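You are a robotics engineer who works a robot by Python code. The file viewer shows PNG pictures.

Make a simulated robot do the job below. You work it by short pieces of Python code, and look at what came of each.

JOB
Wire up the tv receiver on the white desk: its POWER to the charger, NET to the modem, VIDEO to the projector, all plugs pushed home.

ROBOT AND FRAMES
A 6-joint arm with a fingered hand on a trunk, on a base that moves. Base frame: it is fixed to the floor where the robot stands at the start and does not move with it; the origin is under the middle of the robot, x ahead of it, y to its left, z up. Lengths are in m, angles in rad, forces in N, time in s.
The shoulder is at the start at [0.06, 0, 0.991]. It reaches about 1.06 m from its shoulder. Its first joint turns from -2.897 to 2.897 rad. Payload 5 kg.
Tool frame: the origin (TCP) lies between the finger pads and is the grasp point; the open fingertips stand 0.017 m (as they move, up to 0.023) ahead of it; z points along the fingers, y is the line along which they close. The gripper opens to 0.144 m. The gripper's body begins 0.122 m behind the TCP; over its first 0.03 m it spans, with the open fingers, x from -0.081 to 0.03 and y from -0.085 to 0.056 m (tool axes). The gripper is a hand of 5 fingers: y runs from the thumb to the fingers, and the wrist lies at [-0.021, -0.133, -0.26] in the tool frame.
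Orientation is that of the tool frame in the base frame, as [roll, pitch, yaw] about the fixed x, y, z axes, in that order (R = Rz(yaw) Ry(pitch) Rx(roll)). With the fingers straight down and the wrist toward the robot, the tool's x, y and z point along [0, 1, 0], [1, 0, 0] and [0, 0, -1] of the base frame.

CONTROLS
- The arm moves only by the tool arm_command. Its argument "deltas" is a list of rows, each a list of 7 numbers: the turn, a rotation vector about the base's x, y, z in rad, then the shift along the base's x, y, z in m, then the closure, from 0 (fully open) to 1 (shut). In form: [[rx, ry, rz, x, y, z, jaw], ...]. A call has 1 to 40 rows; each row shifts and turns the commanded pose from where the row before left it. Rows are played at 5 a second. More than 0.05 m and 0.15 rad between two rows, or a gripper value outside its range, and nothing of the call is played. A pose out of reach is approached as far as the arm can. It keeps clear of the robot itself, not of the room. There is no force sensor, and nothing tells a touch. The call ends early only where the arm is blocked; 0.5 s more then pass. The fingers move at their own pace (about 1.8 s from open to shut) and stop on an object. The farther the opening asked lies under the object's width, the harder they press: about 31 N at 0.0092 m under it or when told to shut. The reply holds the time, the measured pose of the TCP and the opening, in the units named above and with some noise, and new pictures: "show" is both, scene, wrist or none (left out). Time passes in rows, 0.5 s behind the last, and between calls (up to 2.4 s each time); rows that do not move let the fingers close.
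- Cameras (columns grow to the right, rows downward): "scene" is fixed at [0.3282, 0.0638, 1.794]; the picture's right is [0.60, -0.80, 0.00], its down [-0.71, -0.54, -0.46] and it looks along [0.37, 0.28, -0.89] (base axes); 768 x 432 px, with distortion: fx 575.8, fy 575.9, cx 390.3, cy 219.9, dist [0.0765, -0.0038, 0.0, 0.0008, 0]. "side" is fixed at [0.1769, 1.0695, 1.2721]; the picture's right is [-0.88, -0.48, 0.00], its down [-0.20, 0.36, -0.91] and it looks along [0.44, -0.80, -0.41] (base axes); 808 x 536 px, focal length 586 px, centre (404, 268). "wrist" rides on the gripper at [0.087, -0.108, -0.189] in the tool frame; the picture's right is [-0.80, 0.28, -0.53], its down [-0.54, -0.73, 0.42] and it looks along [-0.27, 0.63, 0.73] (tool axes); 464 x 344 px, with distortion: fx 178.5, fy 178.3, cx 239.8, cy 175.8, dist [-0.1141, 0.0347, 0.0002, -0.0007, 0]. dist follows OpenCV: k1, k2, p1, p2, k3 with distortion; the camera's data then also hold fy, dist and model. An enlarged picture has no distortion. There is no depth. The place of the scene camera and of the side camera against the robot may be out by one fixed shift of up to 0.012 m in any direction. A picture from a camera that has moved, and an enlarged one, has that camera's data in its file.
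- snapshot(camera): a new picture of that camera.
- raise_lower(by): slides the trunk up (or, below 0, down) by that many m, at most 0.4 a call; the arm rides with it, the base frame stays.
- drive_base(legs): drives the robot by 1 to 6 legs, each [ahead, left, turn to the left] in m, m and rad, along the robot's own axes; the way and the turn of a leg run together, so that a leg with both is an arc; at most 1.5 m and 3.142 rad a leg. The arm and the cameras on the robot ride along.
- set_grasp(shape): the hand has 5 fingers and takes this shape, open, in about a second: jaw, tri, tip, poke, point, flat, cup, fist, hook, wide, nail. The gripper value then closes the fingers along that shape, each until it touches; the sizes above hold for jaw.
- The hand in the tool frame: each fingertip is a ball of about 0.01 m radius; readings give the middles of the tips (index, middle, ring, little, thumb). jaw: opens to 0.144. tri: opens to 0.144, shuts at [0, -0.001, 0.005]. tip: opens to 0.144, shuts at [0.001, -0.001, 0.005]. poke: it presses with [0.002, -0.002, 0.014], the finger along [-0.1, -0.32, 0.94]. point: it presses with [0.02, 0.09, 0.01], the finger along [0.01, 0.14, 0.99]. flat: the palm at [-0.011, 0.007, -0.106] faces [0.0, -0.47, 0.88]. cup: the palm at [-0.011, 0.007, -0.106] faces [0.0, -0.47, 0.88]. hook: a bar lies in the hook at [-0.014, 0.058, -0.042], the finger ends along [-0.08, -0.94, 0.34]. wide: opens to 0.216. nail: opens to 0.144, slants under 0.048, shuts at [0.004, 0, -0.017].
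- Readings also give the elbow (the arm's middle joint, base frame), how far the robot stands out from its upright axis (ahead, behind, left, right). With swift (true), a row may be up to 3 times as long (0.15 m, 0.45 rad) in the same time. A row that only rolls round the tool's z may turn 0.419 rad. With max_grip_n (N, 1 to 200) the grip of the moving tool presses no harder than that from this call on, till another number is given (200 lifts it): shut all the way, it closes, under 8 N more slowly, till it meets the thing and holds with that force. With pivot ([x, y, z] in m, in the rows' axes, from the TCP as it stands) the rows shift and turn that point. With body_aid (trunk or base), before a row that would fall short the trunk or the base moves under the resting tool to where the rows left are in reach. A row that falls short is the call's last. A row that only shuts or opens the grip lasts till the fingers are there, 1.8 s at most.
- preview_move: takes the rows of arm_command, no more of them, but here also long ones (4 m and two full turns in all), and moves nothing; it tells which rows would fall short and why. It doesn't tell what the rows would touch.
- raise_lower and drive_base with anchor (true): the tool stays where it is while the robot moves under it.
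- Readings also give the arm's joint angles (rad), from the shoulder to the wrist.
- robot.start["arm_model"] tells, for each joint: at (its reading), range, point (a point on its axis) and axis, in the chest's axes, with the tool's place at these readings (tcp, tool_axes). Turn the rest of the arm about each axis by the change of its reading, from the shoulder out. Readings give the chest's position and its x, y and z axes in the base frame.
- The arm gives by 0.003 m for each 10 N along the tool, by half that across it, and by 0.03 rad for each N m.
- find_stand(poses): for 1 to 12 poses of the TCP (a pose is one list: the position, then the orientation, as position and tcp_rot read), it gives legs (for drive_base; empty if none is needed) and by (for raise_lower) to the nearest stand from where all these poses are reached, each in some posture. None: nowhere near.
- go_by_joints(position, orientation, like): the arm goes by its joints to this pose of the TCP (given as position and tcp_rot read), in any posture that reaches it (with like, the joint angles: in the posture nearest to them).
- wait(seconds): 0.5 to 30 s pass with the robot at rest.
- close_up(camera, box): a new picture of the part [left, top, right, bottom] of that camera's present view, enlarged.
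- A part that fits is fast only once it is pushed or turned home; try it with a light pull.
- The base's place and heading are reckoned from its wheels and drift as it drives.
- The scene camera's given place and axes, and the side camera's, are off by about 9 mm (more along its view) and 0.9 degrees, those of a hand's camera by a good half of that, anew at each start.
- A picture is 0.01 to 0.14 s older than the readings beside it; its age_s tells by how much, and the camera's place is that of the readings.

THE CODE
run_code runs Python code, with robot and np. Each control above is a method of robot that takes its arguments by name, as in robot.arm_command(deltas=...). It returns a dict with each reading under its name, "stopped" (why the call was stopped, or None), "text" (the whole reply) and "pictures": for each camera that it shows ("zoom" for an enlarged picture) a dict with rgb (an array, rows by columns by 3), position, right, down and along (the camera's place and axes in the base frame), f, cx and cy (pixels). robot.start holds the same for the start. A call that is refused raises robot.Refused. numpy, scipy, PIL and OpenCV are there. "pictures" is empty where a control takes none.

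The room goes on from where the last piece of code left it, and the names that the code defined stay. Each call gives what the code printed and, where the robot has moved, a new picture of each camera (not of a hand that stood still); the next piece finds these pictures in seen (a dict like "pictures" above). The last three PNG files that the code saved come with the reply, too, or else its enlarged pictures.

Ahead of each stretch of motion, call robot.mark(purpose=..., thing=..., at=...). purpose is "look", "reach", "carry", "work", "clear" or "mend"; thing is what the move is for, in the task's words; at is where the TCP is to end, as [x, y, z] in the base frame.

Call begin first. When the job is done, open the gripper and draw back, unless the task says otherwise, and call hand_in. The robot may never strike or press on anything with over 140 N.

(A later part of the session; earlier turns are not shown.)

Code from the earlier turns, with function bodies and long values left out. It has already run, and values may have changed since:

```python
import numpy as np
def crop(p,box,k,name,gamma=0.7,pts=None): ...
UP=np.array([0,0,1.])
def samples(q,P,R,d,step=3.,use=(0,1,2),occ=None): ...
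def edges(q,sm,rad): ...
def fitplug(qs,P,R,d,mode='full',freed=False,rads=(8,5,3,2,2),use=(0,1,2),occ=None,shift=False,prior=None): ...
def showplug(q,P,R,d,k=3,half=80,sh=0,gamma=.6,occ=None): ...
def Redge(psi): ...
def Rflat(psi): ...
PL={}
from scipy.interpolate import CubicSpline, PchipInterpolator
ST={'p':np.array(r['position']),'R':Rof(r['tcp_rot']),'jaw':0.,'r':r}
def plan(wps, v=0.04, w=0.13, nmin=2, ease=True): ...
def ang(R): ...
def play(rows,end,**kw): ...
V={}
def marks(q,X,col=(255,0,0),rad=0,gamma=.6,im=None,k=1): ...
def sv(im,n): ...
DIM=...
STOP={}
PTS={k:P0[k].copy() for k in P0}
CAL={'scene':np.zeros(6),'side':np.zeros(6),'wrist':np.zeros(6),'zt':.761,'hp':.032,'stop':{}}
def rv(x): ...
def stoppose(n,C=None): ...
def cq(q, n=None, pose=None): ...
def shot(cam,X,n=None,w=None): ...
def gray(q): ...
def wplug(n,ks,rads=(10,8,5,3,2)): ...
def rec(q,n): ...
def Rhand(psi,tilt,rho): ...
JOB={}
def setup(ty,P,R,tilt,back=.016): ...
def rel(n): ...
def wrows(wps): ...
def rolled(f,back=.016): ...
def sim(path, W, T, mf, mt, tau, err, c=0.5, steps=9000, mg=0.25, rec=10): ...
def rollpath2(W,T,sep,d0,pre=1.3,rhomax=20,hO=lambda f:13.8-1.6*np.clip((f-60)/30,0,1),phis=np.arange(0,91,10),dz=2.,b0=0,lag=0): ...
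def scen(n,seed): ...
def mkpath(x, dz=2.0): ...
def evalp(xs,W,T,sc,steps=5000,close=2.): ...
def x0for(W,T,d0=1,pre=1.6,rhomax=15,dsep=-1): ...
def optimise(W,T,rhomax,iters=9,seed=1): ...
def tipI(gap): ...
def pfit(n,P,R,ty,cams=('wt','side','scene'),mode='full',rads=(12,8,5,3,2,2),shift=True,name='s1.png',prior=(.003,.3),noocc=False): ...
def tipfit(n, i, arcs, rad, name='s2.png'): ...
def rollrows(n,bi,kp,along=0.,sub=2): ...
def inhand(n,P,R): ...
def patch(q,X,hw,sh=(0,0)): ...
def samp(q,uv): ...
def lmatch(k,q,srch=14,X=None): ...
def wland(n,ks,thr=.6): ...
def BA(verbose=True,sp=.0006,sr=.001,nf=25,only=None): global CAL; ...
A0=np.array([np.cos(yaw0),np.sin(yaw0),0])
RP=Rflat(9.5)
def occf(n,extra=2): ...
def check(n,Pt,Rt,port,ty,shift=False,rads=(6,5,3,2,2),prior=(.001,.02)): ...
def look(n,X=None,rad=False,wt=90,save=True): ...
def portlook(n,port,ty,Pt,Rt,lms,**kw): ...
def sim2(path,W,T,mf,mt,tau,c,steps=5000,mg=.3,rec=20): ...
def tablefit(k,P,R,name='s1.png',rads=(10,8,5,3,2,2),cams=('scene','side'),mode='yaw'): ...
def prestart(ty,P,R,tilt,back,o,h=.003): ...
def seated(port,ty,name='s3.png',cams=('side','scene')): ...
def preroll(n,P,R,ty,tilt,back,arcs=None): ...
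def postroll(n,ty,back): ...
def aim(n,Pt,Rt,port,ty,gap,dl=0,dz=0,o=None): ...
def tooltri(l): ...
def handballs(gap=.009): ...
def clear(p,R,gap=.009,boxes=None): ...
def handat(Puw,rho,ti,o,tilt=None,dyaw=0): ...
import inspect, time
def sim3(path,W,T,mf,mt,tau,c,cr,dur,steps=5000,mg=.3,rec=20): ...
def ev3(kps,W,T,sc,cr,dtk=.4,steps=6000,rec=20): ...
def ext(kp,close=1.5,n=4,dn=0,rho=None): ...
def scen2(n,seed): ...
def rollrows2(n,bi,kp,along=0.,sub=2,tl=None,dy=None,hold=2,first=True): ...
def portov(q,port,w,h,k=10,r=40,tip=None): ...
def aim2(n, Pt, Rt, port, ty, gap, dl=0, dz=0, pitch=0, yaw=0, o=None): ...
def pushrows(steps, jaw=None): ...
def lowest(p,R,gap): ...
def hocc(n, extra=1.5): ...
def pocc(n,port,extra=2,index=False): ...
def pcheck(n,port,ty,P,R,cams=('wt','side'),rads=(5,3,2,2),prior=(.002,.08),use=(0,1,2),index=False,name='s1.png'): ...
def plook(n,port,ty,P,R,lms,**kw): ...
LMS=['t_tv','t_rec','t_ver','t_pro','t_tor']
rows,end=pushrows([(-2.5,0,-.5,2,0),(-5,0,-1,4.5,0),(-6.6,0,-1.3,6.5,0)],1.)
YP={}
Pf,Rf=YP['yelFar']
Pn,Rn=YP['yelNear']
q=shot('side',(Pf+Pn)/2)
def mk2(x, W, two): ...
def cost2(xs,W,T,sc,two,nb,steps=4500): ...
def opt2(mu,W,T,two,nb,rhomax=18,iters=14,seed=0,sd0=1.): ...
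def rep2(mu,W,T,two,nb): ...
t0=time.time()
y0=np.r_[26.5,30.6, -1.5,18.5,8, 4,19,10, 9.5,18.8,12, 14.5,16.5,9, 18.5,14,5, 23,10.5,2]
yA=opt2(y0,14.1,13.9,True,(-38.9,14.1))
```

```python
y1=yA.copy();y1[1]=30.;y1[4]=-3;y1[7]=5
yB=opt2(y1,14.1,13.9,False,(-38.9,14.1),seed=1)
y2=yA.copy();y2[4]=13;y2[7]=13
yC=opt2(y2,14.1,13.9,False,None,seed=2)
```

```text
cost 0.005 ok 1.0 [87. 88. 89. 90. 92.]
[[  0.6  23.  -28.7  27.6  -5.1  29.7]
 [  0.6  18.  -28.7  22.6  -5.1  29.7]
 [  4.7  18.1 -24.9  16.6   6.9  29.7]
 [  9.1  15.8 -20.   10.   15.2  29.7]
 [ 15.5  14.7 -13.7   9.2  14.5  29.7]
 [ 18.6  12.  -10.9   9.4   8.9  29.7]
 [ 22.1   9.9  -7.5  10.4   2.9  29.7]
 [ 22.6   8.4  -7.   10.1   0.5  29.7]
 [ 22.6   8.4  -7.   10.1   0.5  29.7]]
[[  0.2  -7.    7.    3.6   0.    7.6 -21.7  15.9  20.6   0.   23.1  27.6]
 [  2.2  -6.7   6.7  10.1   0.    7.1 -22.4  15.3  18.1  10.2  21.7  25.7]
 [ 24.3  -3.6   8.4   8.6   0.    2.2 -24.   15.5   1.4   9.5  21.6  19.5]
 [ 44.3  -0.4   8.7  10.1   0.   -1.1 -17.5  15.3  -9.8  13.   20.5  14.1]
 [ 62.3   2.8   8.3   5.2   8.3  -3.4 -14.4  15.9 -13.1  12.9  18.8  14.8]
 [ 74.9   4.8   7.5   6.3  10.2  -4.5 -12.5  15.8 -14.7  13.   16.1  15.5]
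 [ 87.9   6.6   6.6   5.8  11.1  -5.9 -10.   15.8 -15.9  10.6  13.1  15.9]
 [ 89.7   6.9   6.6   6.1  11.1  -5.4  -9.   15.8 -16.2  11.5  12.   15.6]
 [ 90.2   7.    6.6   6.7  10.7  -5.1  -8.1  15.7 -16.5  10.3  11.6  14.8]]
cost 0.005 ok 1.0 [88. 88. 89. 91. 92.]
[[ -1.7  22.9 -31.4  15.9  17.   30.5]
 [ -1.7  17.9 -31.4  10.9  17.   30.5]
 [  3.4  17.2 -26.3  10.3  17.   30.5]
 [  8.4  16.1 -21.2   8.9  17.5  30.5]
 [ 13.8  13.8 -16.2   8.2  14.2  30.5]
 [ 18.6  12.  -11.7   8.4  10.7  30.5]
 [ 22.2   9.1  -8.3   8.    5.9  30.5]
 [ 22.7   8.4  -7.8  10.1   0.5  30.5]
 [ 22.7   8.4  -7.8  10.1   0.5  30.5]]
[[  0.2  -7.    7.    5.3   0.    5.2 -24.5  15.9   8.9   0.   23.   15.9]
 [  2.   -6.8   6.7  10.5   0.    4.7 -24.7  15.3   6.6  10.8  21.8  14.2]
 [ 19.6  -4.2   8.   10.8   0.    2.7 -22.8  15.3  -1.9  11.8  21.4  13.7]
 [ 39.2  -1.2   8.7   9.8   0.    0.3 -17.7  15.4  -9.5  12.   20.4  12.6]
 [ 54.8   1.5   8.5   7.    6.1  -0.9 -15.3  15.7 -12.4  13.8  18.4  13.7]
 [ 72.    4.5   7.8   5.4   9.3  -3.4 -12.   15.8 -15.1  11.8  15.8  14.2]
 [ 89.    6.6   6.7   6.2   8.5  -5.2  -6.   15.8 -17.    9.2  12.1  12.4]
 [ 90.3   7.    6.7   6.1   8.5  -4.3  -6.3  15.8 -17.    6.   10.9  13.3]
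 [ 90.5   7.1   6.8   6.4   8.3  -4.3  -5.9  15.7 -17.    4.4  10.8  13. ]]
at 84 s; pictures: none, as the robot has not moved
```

```python
yD=np.r_[26.8,30.2, -1.5,18.2,1.5, 3.4,18.3,7, 8.6,17.,11.5, 14.2,14.8,11.5, 18.3,12.8,7, 22,9.8,2]
rep2(yD,14.1,13.9,True,(-38.9,14.1))
Pf,Rf=YP['yelFar'];Rf=Redge(ang(Rf)[0]) if Rf[2,1]>0 else Rf
setup('yel',Pf,Rf,7,.0175);ky=mk2(yD,14.1,True);g0=(ky[0,5]-20)*1e-3;ti=np.array([.0015,g0/2+.0093,.0057])
oY=np.array([0,-.0015,.0008])
pY,RY=handat([ky[1,0]*1e-3,JOB['W']+.0094+.0035],ky[1,4],ti,oY);print(pY,ang(RY))
p0,R0=ST['p'].copy(),ST['R'].copy()
pa=p0-A0*.012+UP*.022;pb=np.array([.715,.372,.822])
rows,end=plan([(p0-A0*.003+UP*.006,R0,.83),(pa,Rhand(14,6,4),.83),(pb,Rhand(55,7,2),1-g0/.144),(pY+UP*.012,RY,None),(pY,RY,None)],v=.03,w=.14)
rows=np.vstack([np.r_[np.zeros(6),.84],rows]);rows[1:,6]=np.where(np.arange(len(rows)-1)<7,.84,1-g0/.144)
pp=ST['p'].copy();RR=ST['R'].copy()
for a in rows:
    pp=pp+a[3:6];RR=rv(a[:3])@RR;print(pp.round(3),ang(RR)[0],a[6].round(3),clear(pp+oY,RR,(1-a[6])*.144)[:2])
print(robot.preview_move(deltas=rows.tolist())['text'][:30])
```

```text
cost 0.009 ok 1.0 [87. 88. 89. 90. 92.]
[[ -1.5  23.2 -28.3  24.5   1.5  26.8]
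 [ -1.5  18.2 -28.3  19.5   1.5  26.8]
 [  3.4  18.3 -23.4  17.    7.   26.8]
 [  8.6  17.  -21.3  13.   11.5  30.2]
 [ 14.2  14.8 -15.7  10.8  11.5  30.2]
 [ 18.3  12.8 -11.9  11.1   7.   30.2]
 [ 22.    9.8  -8.2  10.7   2.   30.2]
 [ 22.5   8.4  -7.7  10.1   0.5  30.2]
 [ 22.5   8.4  -7.7  10.1   0.5  30.2]]
[[  0.1  -7.    7.    2.7   0.    5.4 -21.3  16.1  17.4   0.   23.3  24.5]
 [  1.9  -6.8   6.7  10.    0.    5.  -21.9  15.3  15.1  10.2  21.9  22.6]
 [ 21.3  -3.9   8.2   9.    0.    1.8 -22.6  15.4   4.   10.2  21.9  20.1]
 [ 43.2  -0.6   8.8   9.1   0.   -1.3 -20.2  15.4  -8.4  11.2  21.1  16.4]
 [ 60.2   2.3   8.4   6.4   4.2  -2.9 -15.3  15.7 -12.7  12.1  18.9  15.3]
 [ 73.7   4.4   7.7   4.9   7.9  -4.3 -13.3  15.9 -14.3  11.3  16.4  16.3]
 [ 87.9   6.4   6.6   4.9   9.9  -5.8 -10.5  15.9 -15.9  11.   13.2  16.3]
 [ 89.6   6.7   6.6   5.4  10.   -5.4  -9.3  15.9 -16.3  11.8  12.1  15.6]
 [ 90.    6.8   6.6   5.9   9.7  -5.1  -8.3  15.8 -16.6  10.3  11.7  14.9]]
[0.6682 0.3495 0.7919] [85.   7.   1.5]
[0.785 0.409 0.795] 5.07 0.84 [(np.float64(4.6), 'thumbIP', 'rcv'), (np.float64(5.9), 'thumb', 'rcv')]
[0.785 0.409 0.795] 5.07 0.84 [(np.float64(4.7), 'thumbIP', 'rcv'), (np.float64(5.9), 'thumb', 'rcv')]
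[0.785 0.409 0.796] 5.07 0.84 [(np.float64(5.2), 'thumbIP', 'rcv'), (np.float64(6.6), 'thumb', 'rcv')]
[0.782 0.409 0.801] 5.28 0.84 [(np.float64(7.5), 'thumbIP', 'rcv'), (np.float64(9.0), 'thumb', 'rcv')]
[0.775 0.407 0.816] 12.93 0.84 [(np.float64(14.5), 'index', 'rcv'), (np.float64(14.5), 'index2', 'rcv')]
[0.766 0.404 0.818] 20.72 0.84 [(np.float64(19.6), 'index', 'rcv'), (np.float64(19.6), 'index2', 'rcv')]
[0.756 0.399 0.82 ] 28.55 0.84 [(np.float64(26.3), 'index', 'rcv'), (np.float64(26.3), 'index2', 'rcv')]
[0.744 0.391 0.821] 36.37 0.84 [(np.float64(34.3), 'index', 'rcv'), (np.float64(34.3), 'index2', 'rcv')]
[0.732 0.383 0.822] 44.2 0.953 [(np.float64(47.0), 'index2', 'rcv'), (np.float64(47.7), 'index', 'rcv')]
[0.72  0.375 0.822] 52.03 0.953 [(np.float64(56.1), 'index2', 'rcv'), (np.float64(57.2), 'index3', 'rcv')]
[0.707 0.368 0.822] 59.89 0.953 [(np.float64(65.2), 'index2', 'rcv'), (np.float64(65.3), 'index3', 'rcv')]
[0.691 0.36  0.819] 67.75 0.953 [(np.float64(76.5), 'index2', 'rcv'), (np.float64(76.5), 'index3', 'rcv')]
[0.676 0.353 0.814] 75.62 0.953 [(np.float64(86.8), 'index2', 'rcv'), (np.float64(86.8), 'index3', 'rcv')]
[0.669 0.35  0.807] 82.44 0.953 [(np.float64(90.8), 'index2', 'rcv'), (np.float64(90.8), 'index3', 'rcv')]
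[0.668 0.349 0.799] 85.0 0.953 [(np.float64(89.5), 'index2', 'rcv'), (np.float64(89.5), 'index3', 'rcv')]
[0.668 0.349 0.792] 85.0 0.953 [(np.float64(88.7), 'index2', 'rcv'), (np.float64(88.7), 'index3', 'rcv')]
every row is in reach
fingerti
at 84 s; pictures: scene, wrist, side
```

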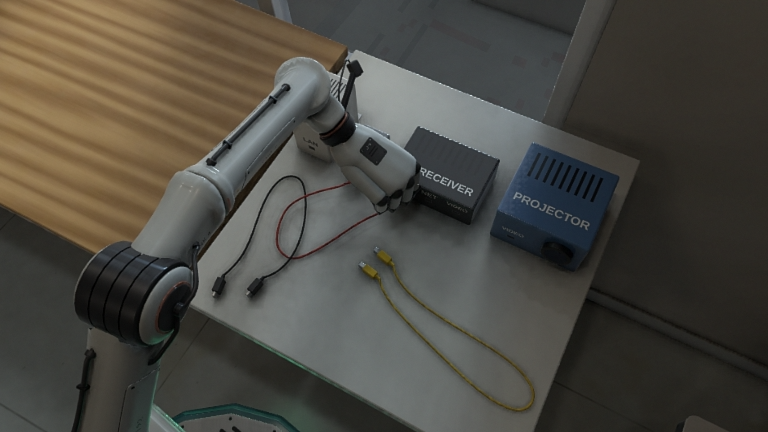

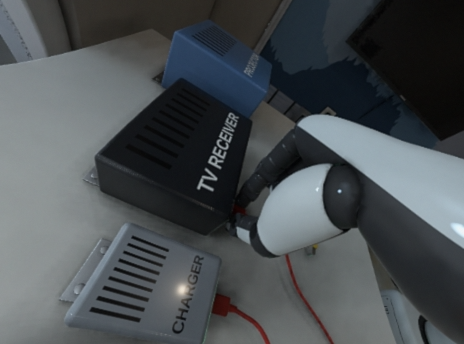

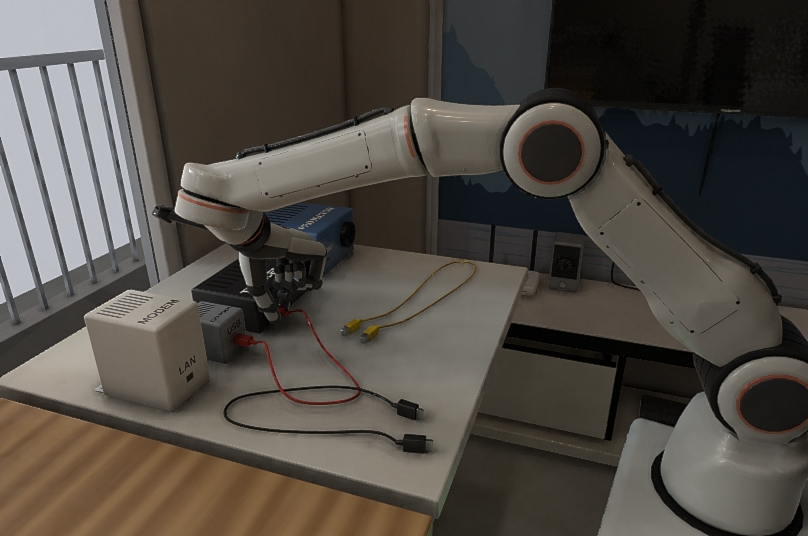

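```python
pa=p0-A0*.006+UP*.03;pb=np.array([.715,.372,.828])
rows,end=plan([(pa,Rhand(10,5,4),.84),(pb,Rhand(52,7,2),1-g0/.144),(pY+UP*.012,RY,None),(pY,RY,None)],v=.02,w=.14)
rows[:,6]=np.where(np.arange(len(rows))<7,.84,1-g0/.144);rows=np.vstack([np.r_[np.zeros(6),.84],rows])
pp=ST['p'].copy();RR=ST['R'].copy();PP=[]
for a in rows:
    pp=pp+a[3:6];RR=rv(a[:3])@RR;PP.append(pp)
print(np.array(PP).round(3))
robot.mark(purpose='reach',thing='far yellow network plug',at=[float(x) for x in pY])
play(rows,end,max_grip_n=14)
seated('pow','redC',name='s3.png',cams=('side',))
D=look('AK',X=Pf-Rf[:,0]*.014,rad=True,save=False);T2=stoppose('AK')[0]+STOP['AK']['tips'][[0,4]]@stoppose('AK')[1].T
sv(marks(D['side'],T2,rad=.01,k=1.5),'s1.png');sv(marks(D['wt'],T2,rad=.01,k=2),'s2.png')
```

```text
[[0.785 0.409 0.795]
 [0.785 0.409 0.799]
 [0.783 0.409 0.812]
 [0.78  0.408 0.825]
 [0.773 0.405 0.826]
 [0.762 0.4   0.827]
 [0.749 0.392 0.827]
 [0.735 0.384 0.828]
 [0.722 0.376 0.828]
 [0.71  0.37  0.828]
 [0.697 0.363 0.825]
 [0.683 0.356 0.82 ]
 [0.672 0.351 0.813]
 [0.668 0.349 0.805]
 [0.668 0.349 0.796]
 [0.668 0.349 0.792]]
t 89.5 rows 16 pos [0.6678, 0.348, 0.7951] err mm [-0.4 -1.5  3.2] rot err deg [0.   0.1  0.15] open 0.0068 
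 tips [0.001, 0.0133, 0.0056] [0.0002, -0.0142, 0.0037] q [0.175, 0.061, 0.0, 2.07, 0.307, 0.435, -0.492]
pow body front against port (in,left,up) mm [0.11 0.5  0.16] angles [-0.29  0.55 -4.96] 0.22
stop AK cmd [0.6682 0.3495 0.7919] read-cmd [-0.4 -1.5  3.2] cam-cmd [-1.4 -2.2  2.2] rot read [0.   0.1  0.15] cam [0.01 0.27 0.04]
at 90 s; pictures: scene, wrist, side, s3.png, s1.png, s2.png
```

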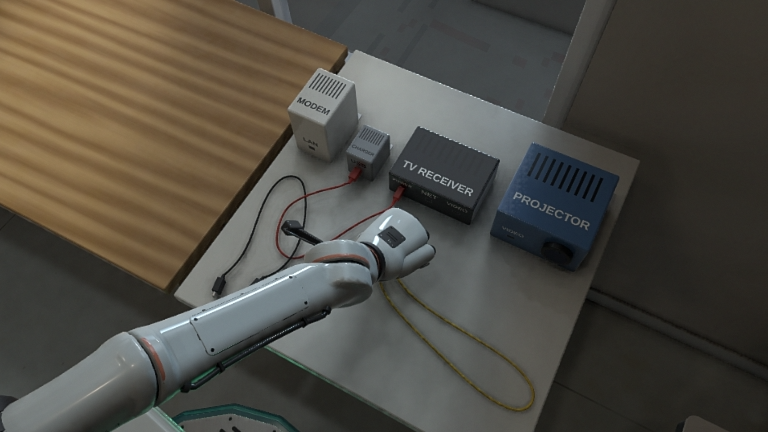

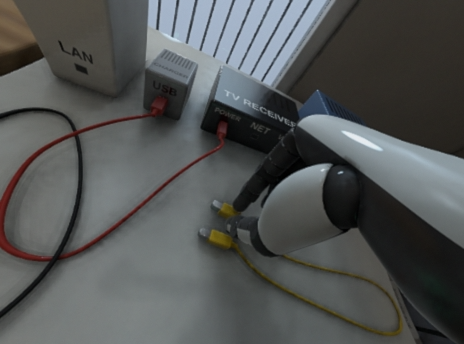

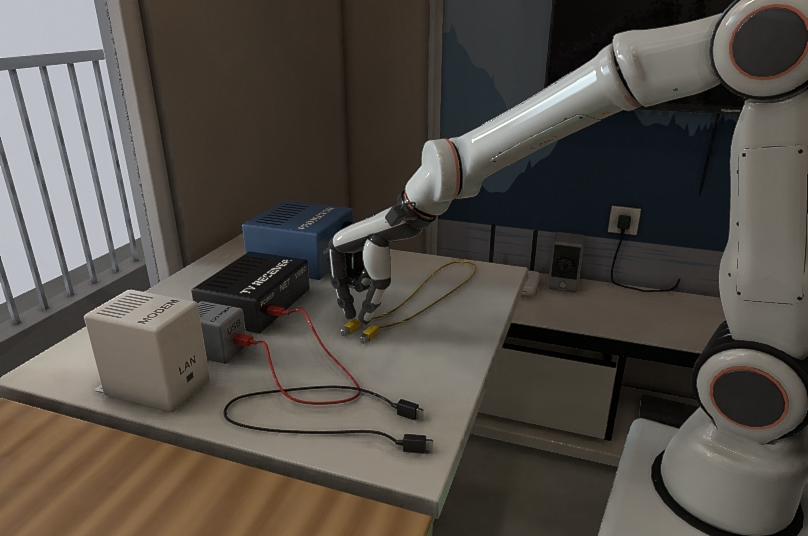

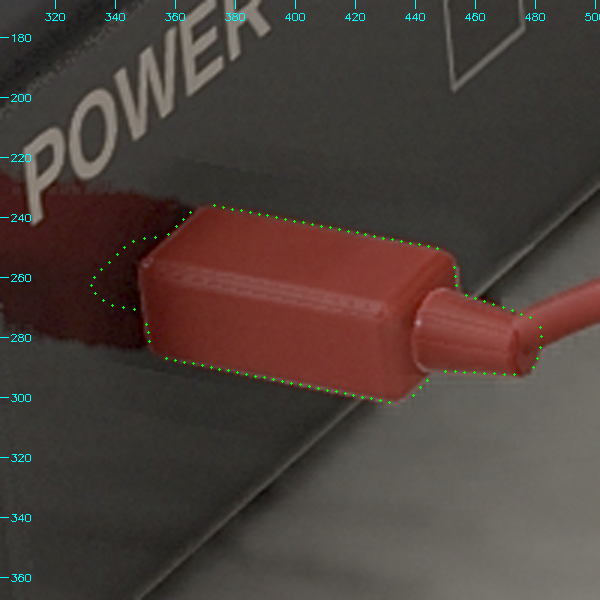

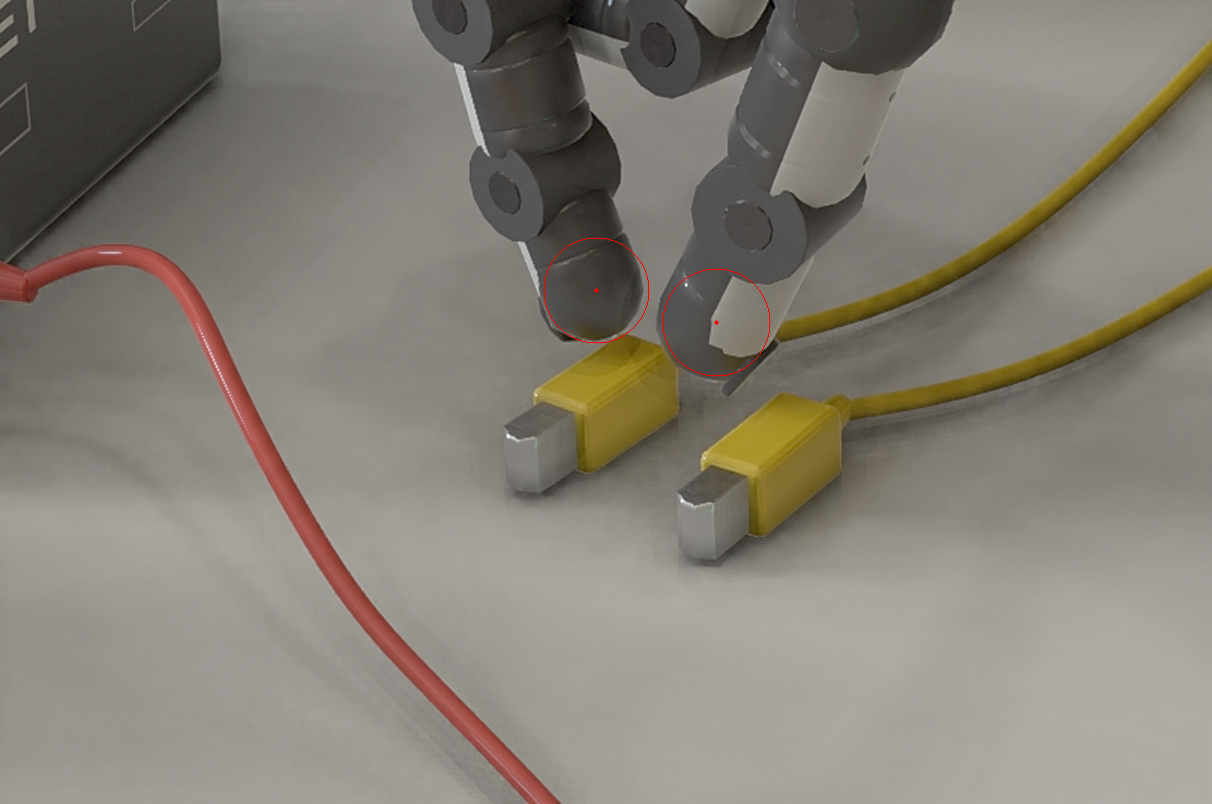

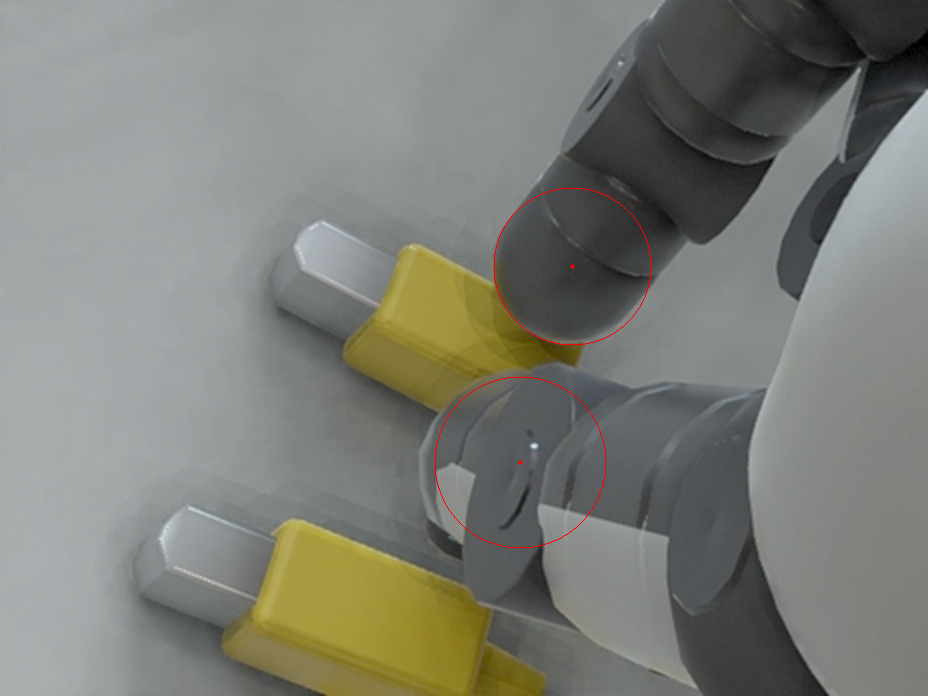

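```python
try: wland('AK',['t_mod','t_chg','t_tv','t_rec','t_ver'],.7)
except Exception as e: print(e)
try: wplug('AK',['yelNear'])
except Exception as e: print(e)
P,R,bi=preroll('AK',Pf,Rf,'yel',7,.0175,{'wt':(45,200),'side':(-10,100)})
print('true-cmd',(stoppose('AK')[0]-STOP['AK']['cp'])*1e3)
```

```text
t_mod out of view
AK t_chg 0.96 [-0.7  3.2]
AK t_tv 0.98 [-1.1  3. ]
AK t_rec 0.98 [-1.2  2.9]
AK t_ver 0.95 [-1.4  2.7]
yelNear [-1.1 -0.1] 0.68
plate AK scene [ 1.83 -1.63] 0.77
plate side faces away
front [0.6766 0.3668 0.7685] yaw/pitch/roll [85.65  0.42 89.54] mid height 0.0078 e 0.2 shifts [[0.0, 0.0], [-2.3, 1.2], [-1.8, 1.1]]
tip 0 r 9.3 tool [0.0017 0.0127 0.0057] reading [0.001  0.0133 0.0056]
pivot [0.6822 0.3488 0.7613] desk 0.7606
index u -1.2 w 27.9 along -0.7
thumb u -28.7 w 29.1 along -1.4
index seen u -1.8 w 27.8 along -0.1
true-cmd [-0.8306 -1.7324  2.426 ]
at 90 s; pictures: s1.png, s2.png
```

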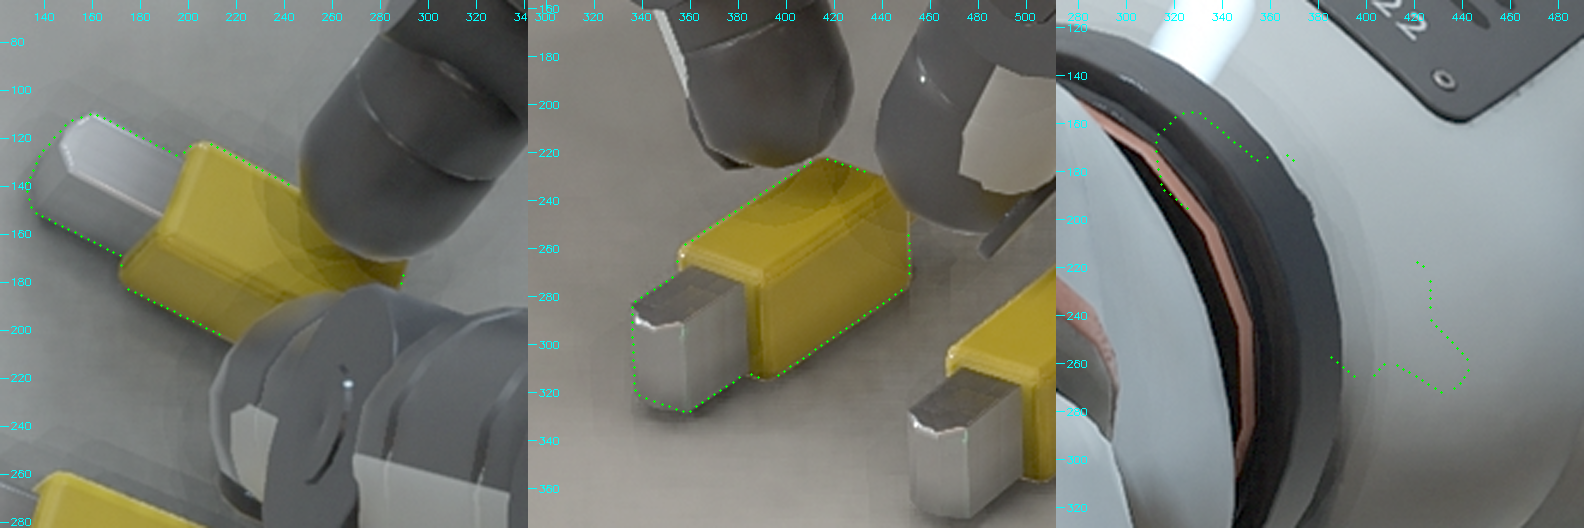

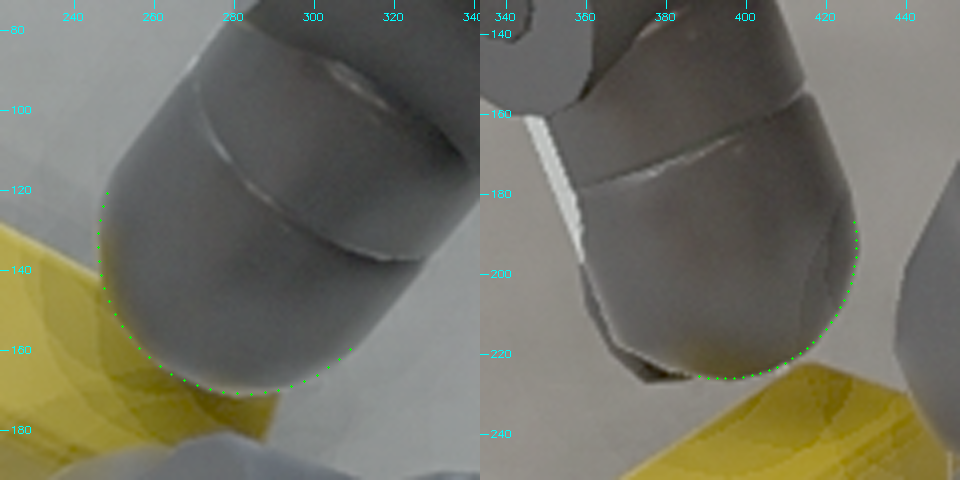

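```python
def rollrows3(n,bi,ky,along=0.,sub=2,hold=1,tl=None,dy=None,wend=7.6):
    p,R=stoppose(n);ti=R.T@(bi-p);o=p-STOP[n]['cp']-JOB['a']*along;wps=[];ky=ky[:-1].copy();ky[-1,1]=wend
    tl=np.full(len(ky),JOB['tilt']) if tl is None else tl;dy=np.zeros(len(ky)) if dy is None else dy
    K=np.c_[ky,tl,dy][1:];s0=K[0,5];s1=K[-1,5]
    wps.append((*handat([K[0,0]*1e-3,K[0,1]*1e-3+.004],K[0,4],ti,o,K[0,6],K[0,7]),None))
    ss=np.arange(0,len(K)-1+1e-6,1/sub);sp=PchipInterpolator(np.arange(len(K)),K)
    for s,x in zip(ss,sp(ss)):
        sep=s1 if s>1.25 else s0
        wps.append((*handat(x[:2]*1e-3,x[4],ti+np.array([0,(sep-s0)/2e3,0]),o,x[6],x[7]),1-(sep-20)/144 if s1!=s0 and s>1.25 else None))
    wps+=[wps[-1]]*hold
    return wrows(wps)
rows,end=rollrows3('AK',bi,ky,along=.0005);print((rows*[57.3,57.3,57.3,1e3,1e3,1e3,1]).round(2))
print(robot.preview_move(deltas=rows.tolist())['text'][:30])
robot.mark(purpose='work',thing='far yellow plug: roll it flat into the pinch',at=[float(x) for x in end[0]])
play(rows,end,max_grip_n=14)
D=look('AL',X=rolled(87)[0]-JOB['a']*.01,save=False)
wland('AL',['t_chg','t_tv','t_rec','t_ver'],.7);BA(False,nf=10)
P,R=pfit('AL',*rolled(87,.0175),'yel',cams=('wt','side'),rads=(12,8,5,3,2,2))
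Pt,Rt=inhand('AL',P,R);rel('AL');print('true-cmd',(stoppose('AL')[0]-STOP['AL']['cp'])*1e3)
sv(crop(cq(D['side']),[250,130,560,380],4,None,.6),'s2.png');sv(marks(D['wt'],P,k=2),'s3.png')
```

```text
[[-0.   -0.    0.83  0.35  0.36 -5.66  0.95]
 [ 0.    0.    0.    0.    0.   -4.    0.95]
 [-0.22 -2.87  0.    2.16 -0.16 -0.56  0.95]
 [-0.2  -2.61 -0.    2.29 -0.17 -0.59  0.95]
 [-0.22 -2.86  0.    0.7  -0.05 -1.41  0.93]
 [-0.12 -1.63  0.    2.56 -0.19 -1.29  0.93]
 [ 0.    0.    0.    2.87 -0.22 -1.04  0.93]
 [ 0.    0.    0.    2.71 -0.21 -1.16  0.93]
 [ 0.13  1.65  0.    2.23 -0.17 -0.52  0.93]
 [ 0.22  2.83 -0.    2.1  -0.16 -0.29  0.93]
 [ 0.21  2.8  -0.    2.42 -0.18 -0.76  0.93]
 [ 0.17  2.19  0.    1.65 -0.13 -0.96  0.93]
 [ 0.08  1.04  0.    0.45 -0.03 -0.93  0.93]
 [ 0.04  0.46 -0.    0.18 -0.01 -0.89  0.93]
 [ 0.    0.    0.    0.    0.    0.    0.93]]
every row is in reach
fingerti
t 93.0 rows 15 pos [0.6903, 0.3458, 0.776] err mm [-0.6 -2.3  4.1] rot err deg [-0.07 -0.04  0.23] open 0.0121 
 tips [0.0003, 0.0138, 0.0052] [0.0002, -0.0142, 0.0037] q [0.173, 0.154, 0.0, 2.002, 0.333, 0.428, -0.529]
stop AL cmd [0.6909 0.3481 0.7719] read-cmd [-0.6 -2.3  4.1] cam-cmd [-0.4 -3.6  5.9] rot read [-0.07 -0.04  0.23] cam [-0.24 -0.08  0.09]
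AL t_chg 0.94 [2.9 0.3]
AL t_tv 0.98 [ 2.6 -0.3]
AL t_rec 0.98 [ 2.5 -0.4]
AL t_ver 0.67 [ 2.3 -0.5]
front [0.6908 0.3621 0.7684] yaw/pitch/roll [85.85 -2.92 -1.41] mid height 0.0085 e 0.15 shifts [[0.0, 0.0], [3.0, -2.2]]
in hand: front [15.3 -1.1 10.3] angles [ 0.15 -9.7  -0.78] tips in plug frame [array([-15.7, -14.9,   2.3]), array([-16. ,  13.1,   4.1])]
index u 22.5 w 10.5 along -1.7
thumb u -5.5 w 11.7 along -2.0
true-cmd [-0.27   -2.5249  4.9586]
at 93 s; pictures: scene, wrist, side, s1.png, s2.png, s3.png
```

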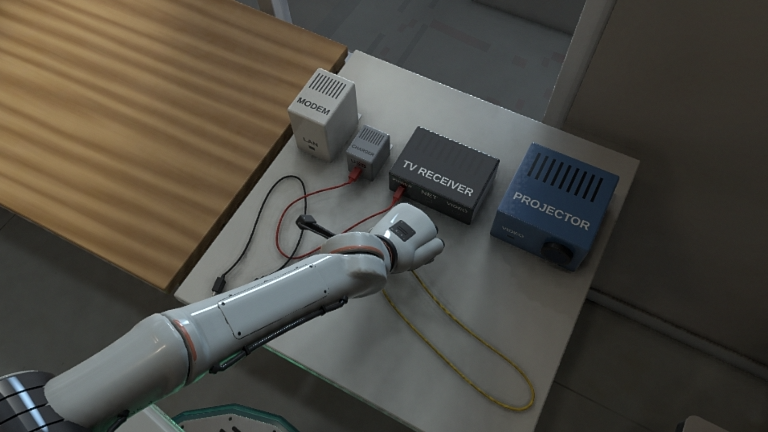

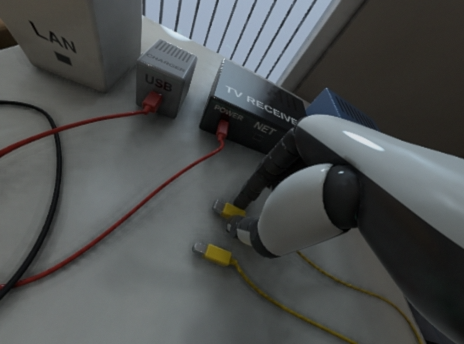

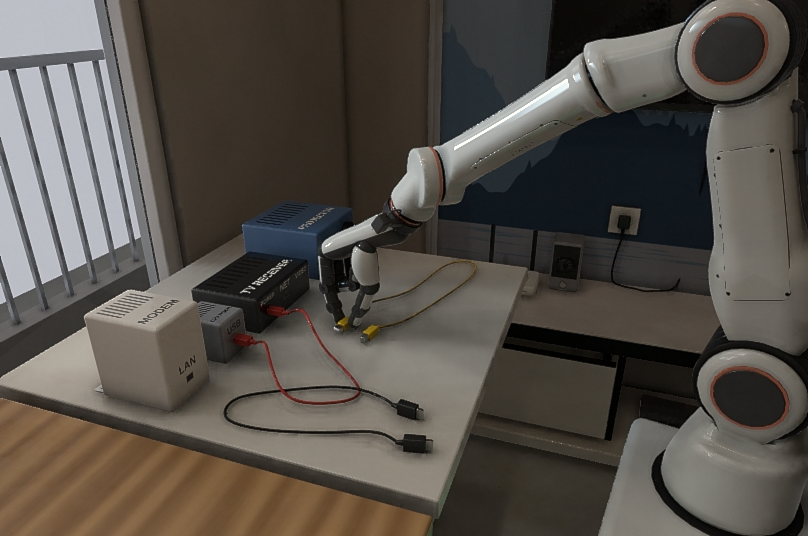

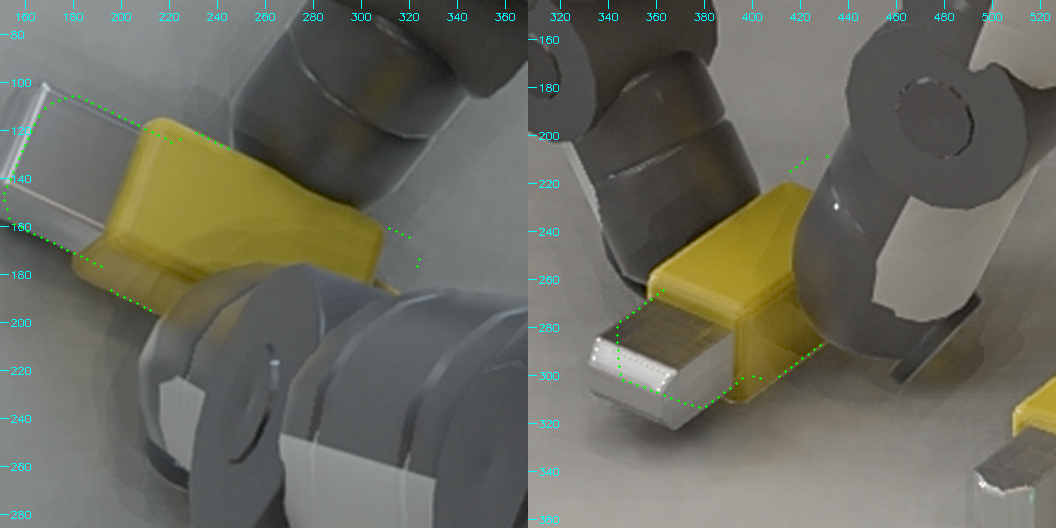

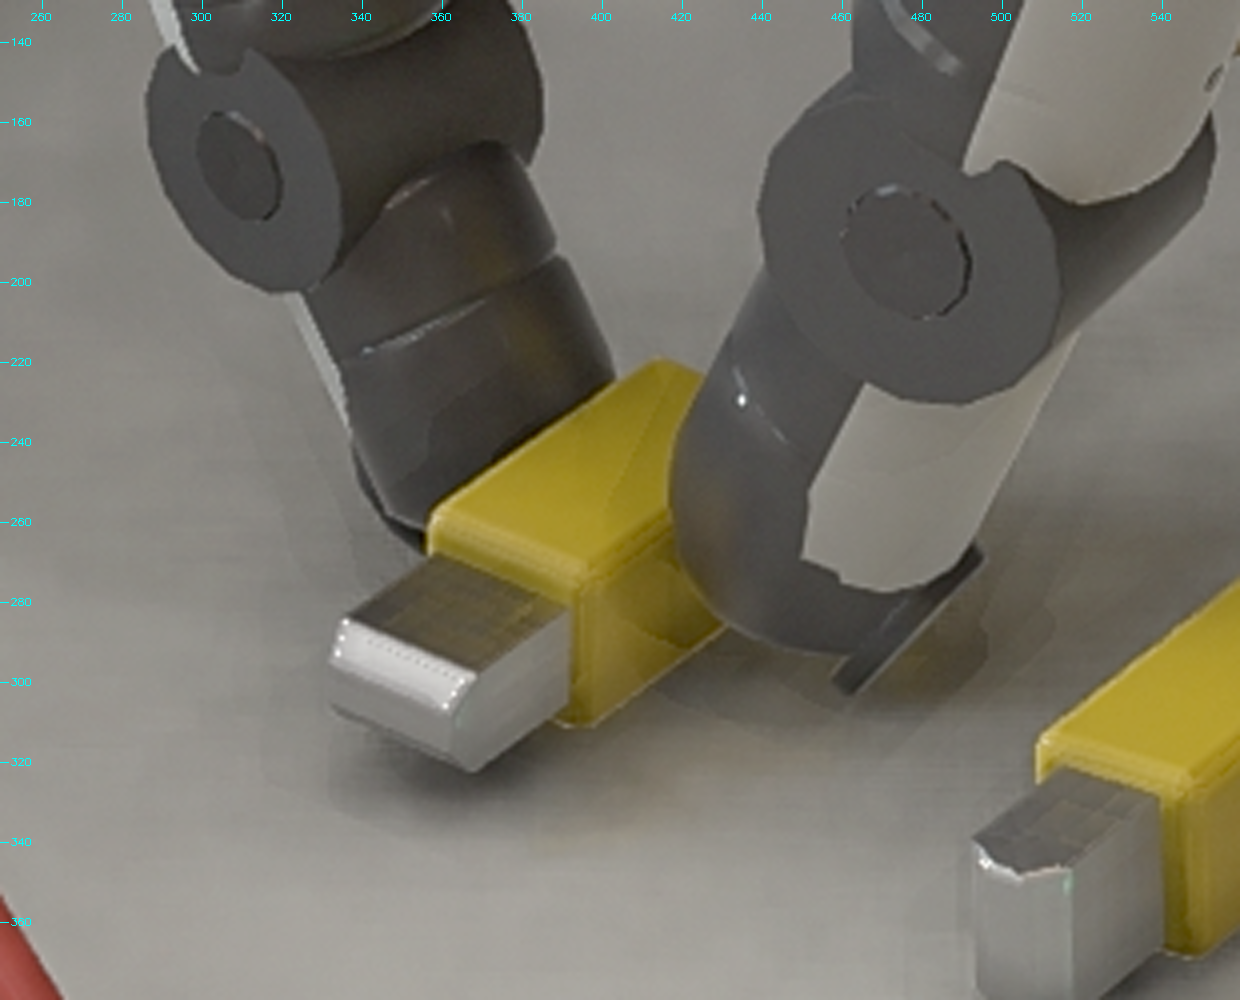

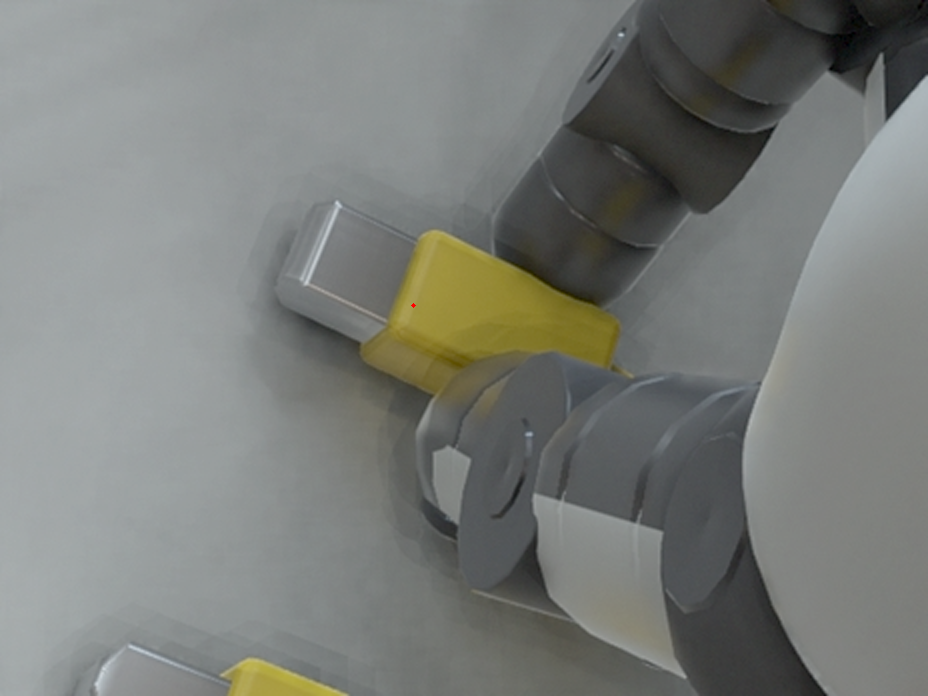

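```python
def multifit(n,P,R,ty,cams=('wt','side'),occ=None,offs=((0,0,0),(3,0,0),(-3,0,0),(3,2,0),(3,-2,0),(0,2,0),(0,-2,0),(6,0,0)),name='s1.png',prior=(.004,.1),rads=(6,4,3,2,2)):
    qs=[cq(V[n][c],n) for c in cams];oc=occ or hocc(n);best=None
    for of in offs:
        P1,R1,d,sh,e=fitplug(qs,P+R@np.array(of)*1e-3,R,DIM[ty],'full',rads=rads,occ=oc,prior=prior);sc_=0;m=0
        for q in qs:
            sm=samples(q,P1,R1,DIM[ty],occ=oc)
            if len(sm): t,g=edges(q,sm,1.5);sc_+=(np.clip(g/25,0,1)*np.exp(-t**2/1.)).sum();m+=len(sm)
        if best is None or sc_/m>best[0]:best=(sc_/m,P1,R1)
    _,P,R=best;sv(np.hstack([showplug(q,P,R,DIM[ty],2.6,110,occ=oc) for q in qs]),name);V[n]['fq']=dict(zip(cams,qs))
    print('score %.2f'%best[0],'front',P,ang(R),'mid height',round((P-R[:,0]*.014)[2]-CAL['zt'],4));return P,R
P,R=multifit('AL',*rolled(89,.0175),'yel');Pt,Rt=inhand('AL',P,R)
```

```text
score 0.68 front [0.6912 0.3657 0.768 ] [87.68 -0.11 -1.4 ] mid height 0.0074
in hand: front [18.9 -1.  11.1] angles [ 1.96 -6.86 -0.57] tips in plug frame [array([-19.7, -14.2,   3.5]), array([-19. ,  13.8,   5.3])]
at 93 s; pictures: s1.png
```

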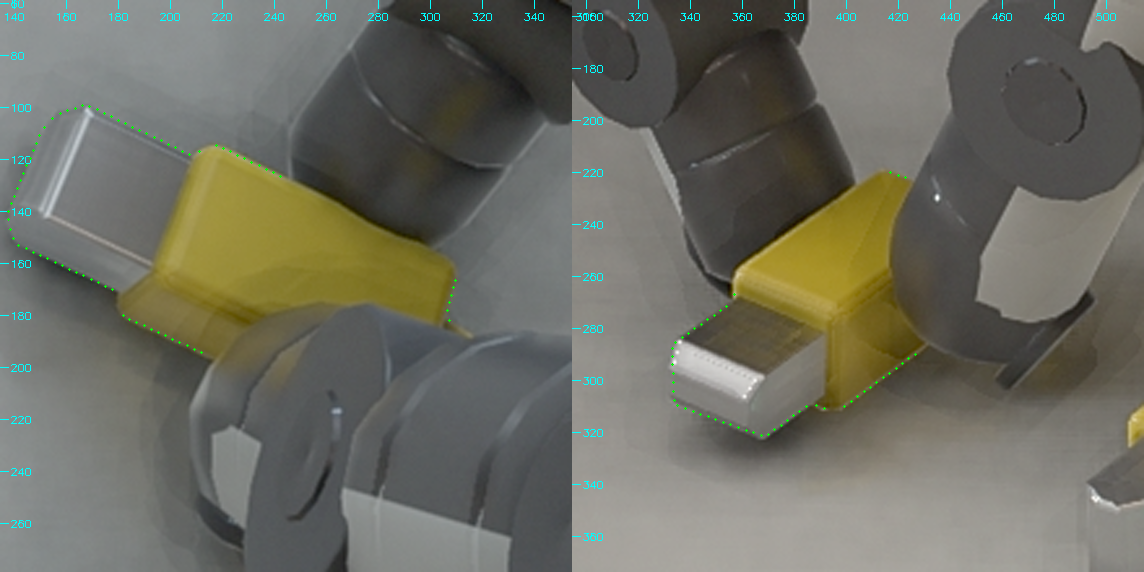

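```python
oQ=RP@np.array([-.0010,-.0018,.001])
p1,R1=aim('AL',Pt,Rt,'net','yel',.0035,dz=.0003,o=oQ);print(p1,ang(R1))
for g_ in (-.0132,-.017):
    p,R=aim('AL',Pt,Rt,'net','yel',g_,o=oQ);print(clear(p+oQ,rv(UP*np.radians(-6))@R,.011))
p0,R0=ST['p'].copy(),ST['R'].copy()
rows,end=plan([(p0+UP*.016,R0,None),(np.array([.728,.343,.808]),Rhand(48,7,.5),None),(p1-A0*.012+UP*.001,R1,None),(p1,R1,None)],v=.016,w=.14);rows[:,6]=1.;end=(end[0],end[1],1.)
pp=ST['p'].copy();RR=ST['R'].copy()
for a in rows:
    pp=pp+a[3:6];RR=rv(a[:3])@RR;print(pp.round(3),ang(RR)[0],clear(pp+oQ,RR,.011)[:1],(RP.T@(pp+oQ+RR@(Pt+Rt[:,0]*.0132)-PTS['net'])*1e3).round(1))
print(robot.preview_move(deltas=rows.tolist())['text'][:30])
robot.mark(purpose='carry',thing='yellow plug to the receiver NET port',at=[float(x) for x in p1])
play(rows,end,max_grip_n=18)
Pt1,Rt1,P,R=plook('AM','net','yel',PTS['net']-A0*.0167,RP,LMS,rads=(10,7,5,3,2,2),prior=(.003,.08))
```

```text
[0.7803 0.3478 0.8005] [ 7.46  6.84 -0.8 ]
[(np.float64(2.1), 'thumbIP', 'rcv'), (np.float64(4.6), 'thumb', 'rcv'), (np.float64(6.6), 'thumb2', 'rcv')]
[(np.float64(-1.2), 'thumbIP', 'rcv'), (np.float64(0.8), 'thumb', 'rcv'), (np.float64(2.9), 'thumb2', 'rcv')]
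[0.691 0.348 0.775] 85.71 [(np.float64(66.2), 'index2', 'rcv')] [-118.3   47.3  -24.8]
[0.691 0.348 0.784] 85.71 [(np.float64(66.2), 'index2', 'rcv')] [-118.3   47.3  -15.9]
[0.692 0.348 0.792] 81.64 [(np.float64(66.5), 'index2', 'rcv')] [-115.3   46.5   -8.5]
[0.697 0.347 0.798] 74.09 [(np.float64(64.4), 'index2', 'rcv')] [-106.2   43.2   -2.4]
[0.705 0.345 0.803] 66.53 [(np.float64(60.2), 'index2', 'rcv')] [-94.3  38.4   2.5]
[0.715 0.344 0.806] 58.98 [(np.float64(55.4), 'index2', 'rcv')] [-81.3  32.8   5.9]
[0.724 0.343 0.808] 51.42 [(np.float64(51.2), 'index2', 'rcv')] [-68.9  27.4   7.6]
[0.732 0.343 0.808] 43.85 [(np.float64(48.4), 'index2', 'rcv')] [-58.5  22.8   7.7]
[0.739 0.343 0.807] 36.27 [(np.float64(46.2), 'index2', 'rcv')] [-49.6  18.2   6.9]
[0.745 0.344 0.806] 28.69 [(np.float64(44.4), 'index2', 'rcv')] [-41.2  13.6   5.6]
[0.752 0.344 0.804] 21.11 [(np.float64(42.0), 'index2', 'rcv')] [-32.8   8.9   4.1]
[0.76  0.345 0.803] 13.53 [(np.float64(38.6), 'index2', 'rcv')] [-23.7   4.    2.4]
[0.769 0.346 0.801] 7.46 [(np.float64(32.8), 'thumbIP', 'rcv')] [-14.8  -0.    1.2]
[0.777 0.347 0.801] 7.46 [(np.float64(24.8), 'thumbIP', 'rcv')] [-6.8 -0.   0.6]
[0.78  0.348 0.801] 7.46 [(np.float64(21.5), 'thumbIP', 'rcv')] [-3.5 -0.   0.3]
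every row is in reach
fingerti
t 96.4 rows 15 pos [0.7792, 0.3455, 0.8019] err mm [-1.1 -2.3  1.4] rot err deg [0.18 0.16 0.01] open 0.0112 
 tips [0.0003, 0.0138, 0.0052] [0.0008, -0.0145, 0.0023] q [-0.136, 0.541, 0.0, 1.377, -1.091, 1.424, 1.461]
stop AM cmd [0.7803 0.3478 0.8005] read-cmd [-1.1 -2.3  1.4] cam-cmd [ 1.  -3.5  1. ] rot read [0.18 0.16 0.01] cam [ 0.11  0.03 -0.01]
plate AM scene [-5.29 -0.42] 0.96
AM t_tv 0.76 [-5.8 -7.3]
AM t_rec 0.91 [-5.3 -4.3]
AM t_ver 0.96 [-5.1 -3.2]
AM t_pro 0.98 [-4.6 -1.5]
AM t_tor 0.94 [-3.9 -1.2]
true-cmd (in,left,up) [-0.8 -1.7  1.3]
in hand: front [19.3 -1.1 11.1] angles [ 0.55 -7.06  2.13] tips in plug frame [array([-19.7, -14.6,   4. ]), array([-19.3,  13.8,   5.9])]
tip (in,left,up) [-3.03 -0.08  0.62] front [-16.26   0.25   0.68] angles [-1.43 -0.28  2.99] e 0.24
at 96 s; pictures: scene, wrist, side, s2.png, s1.png
```

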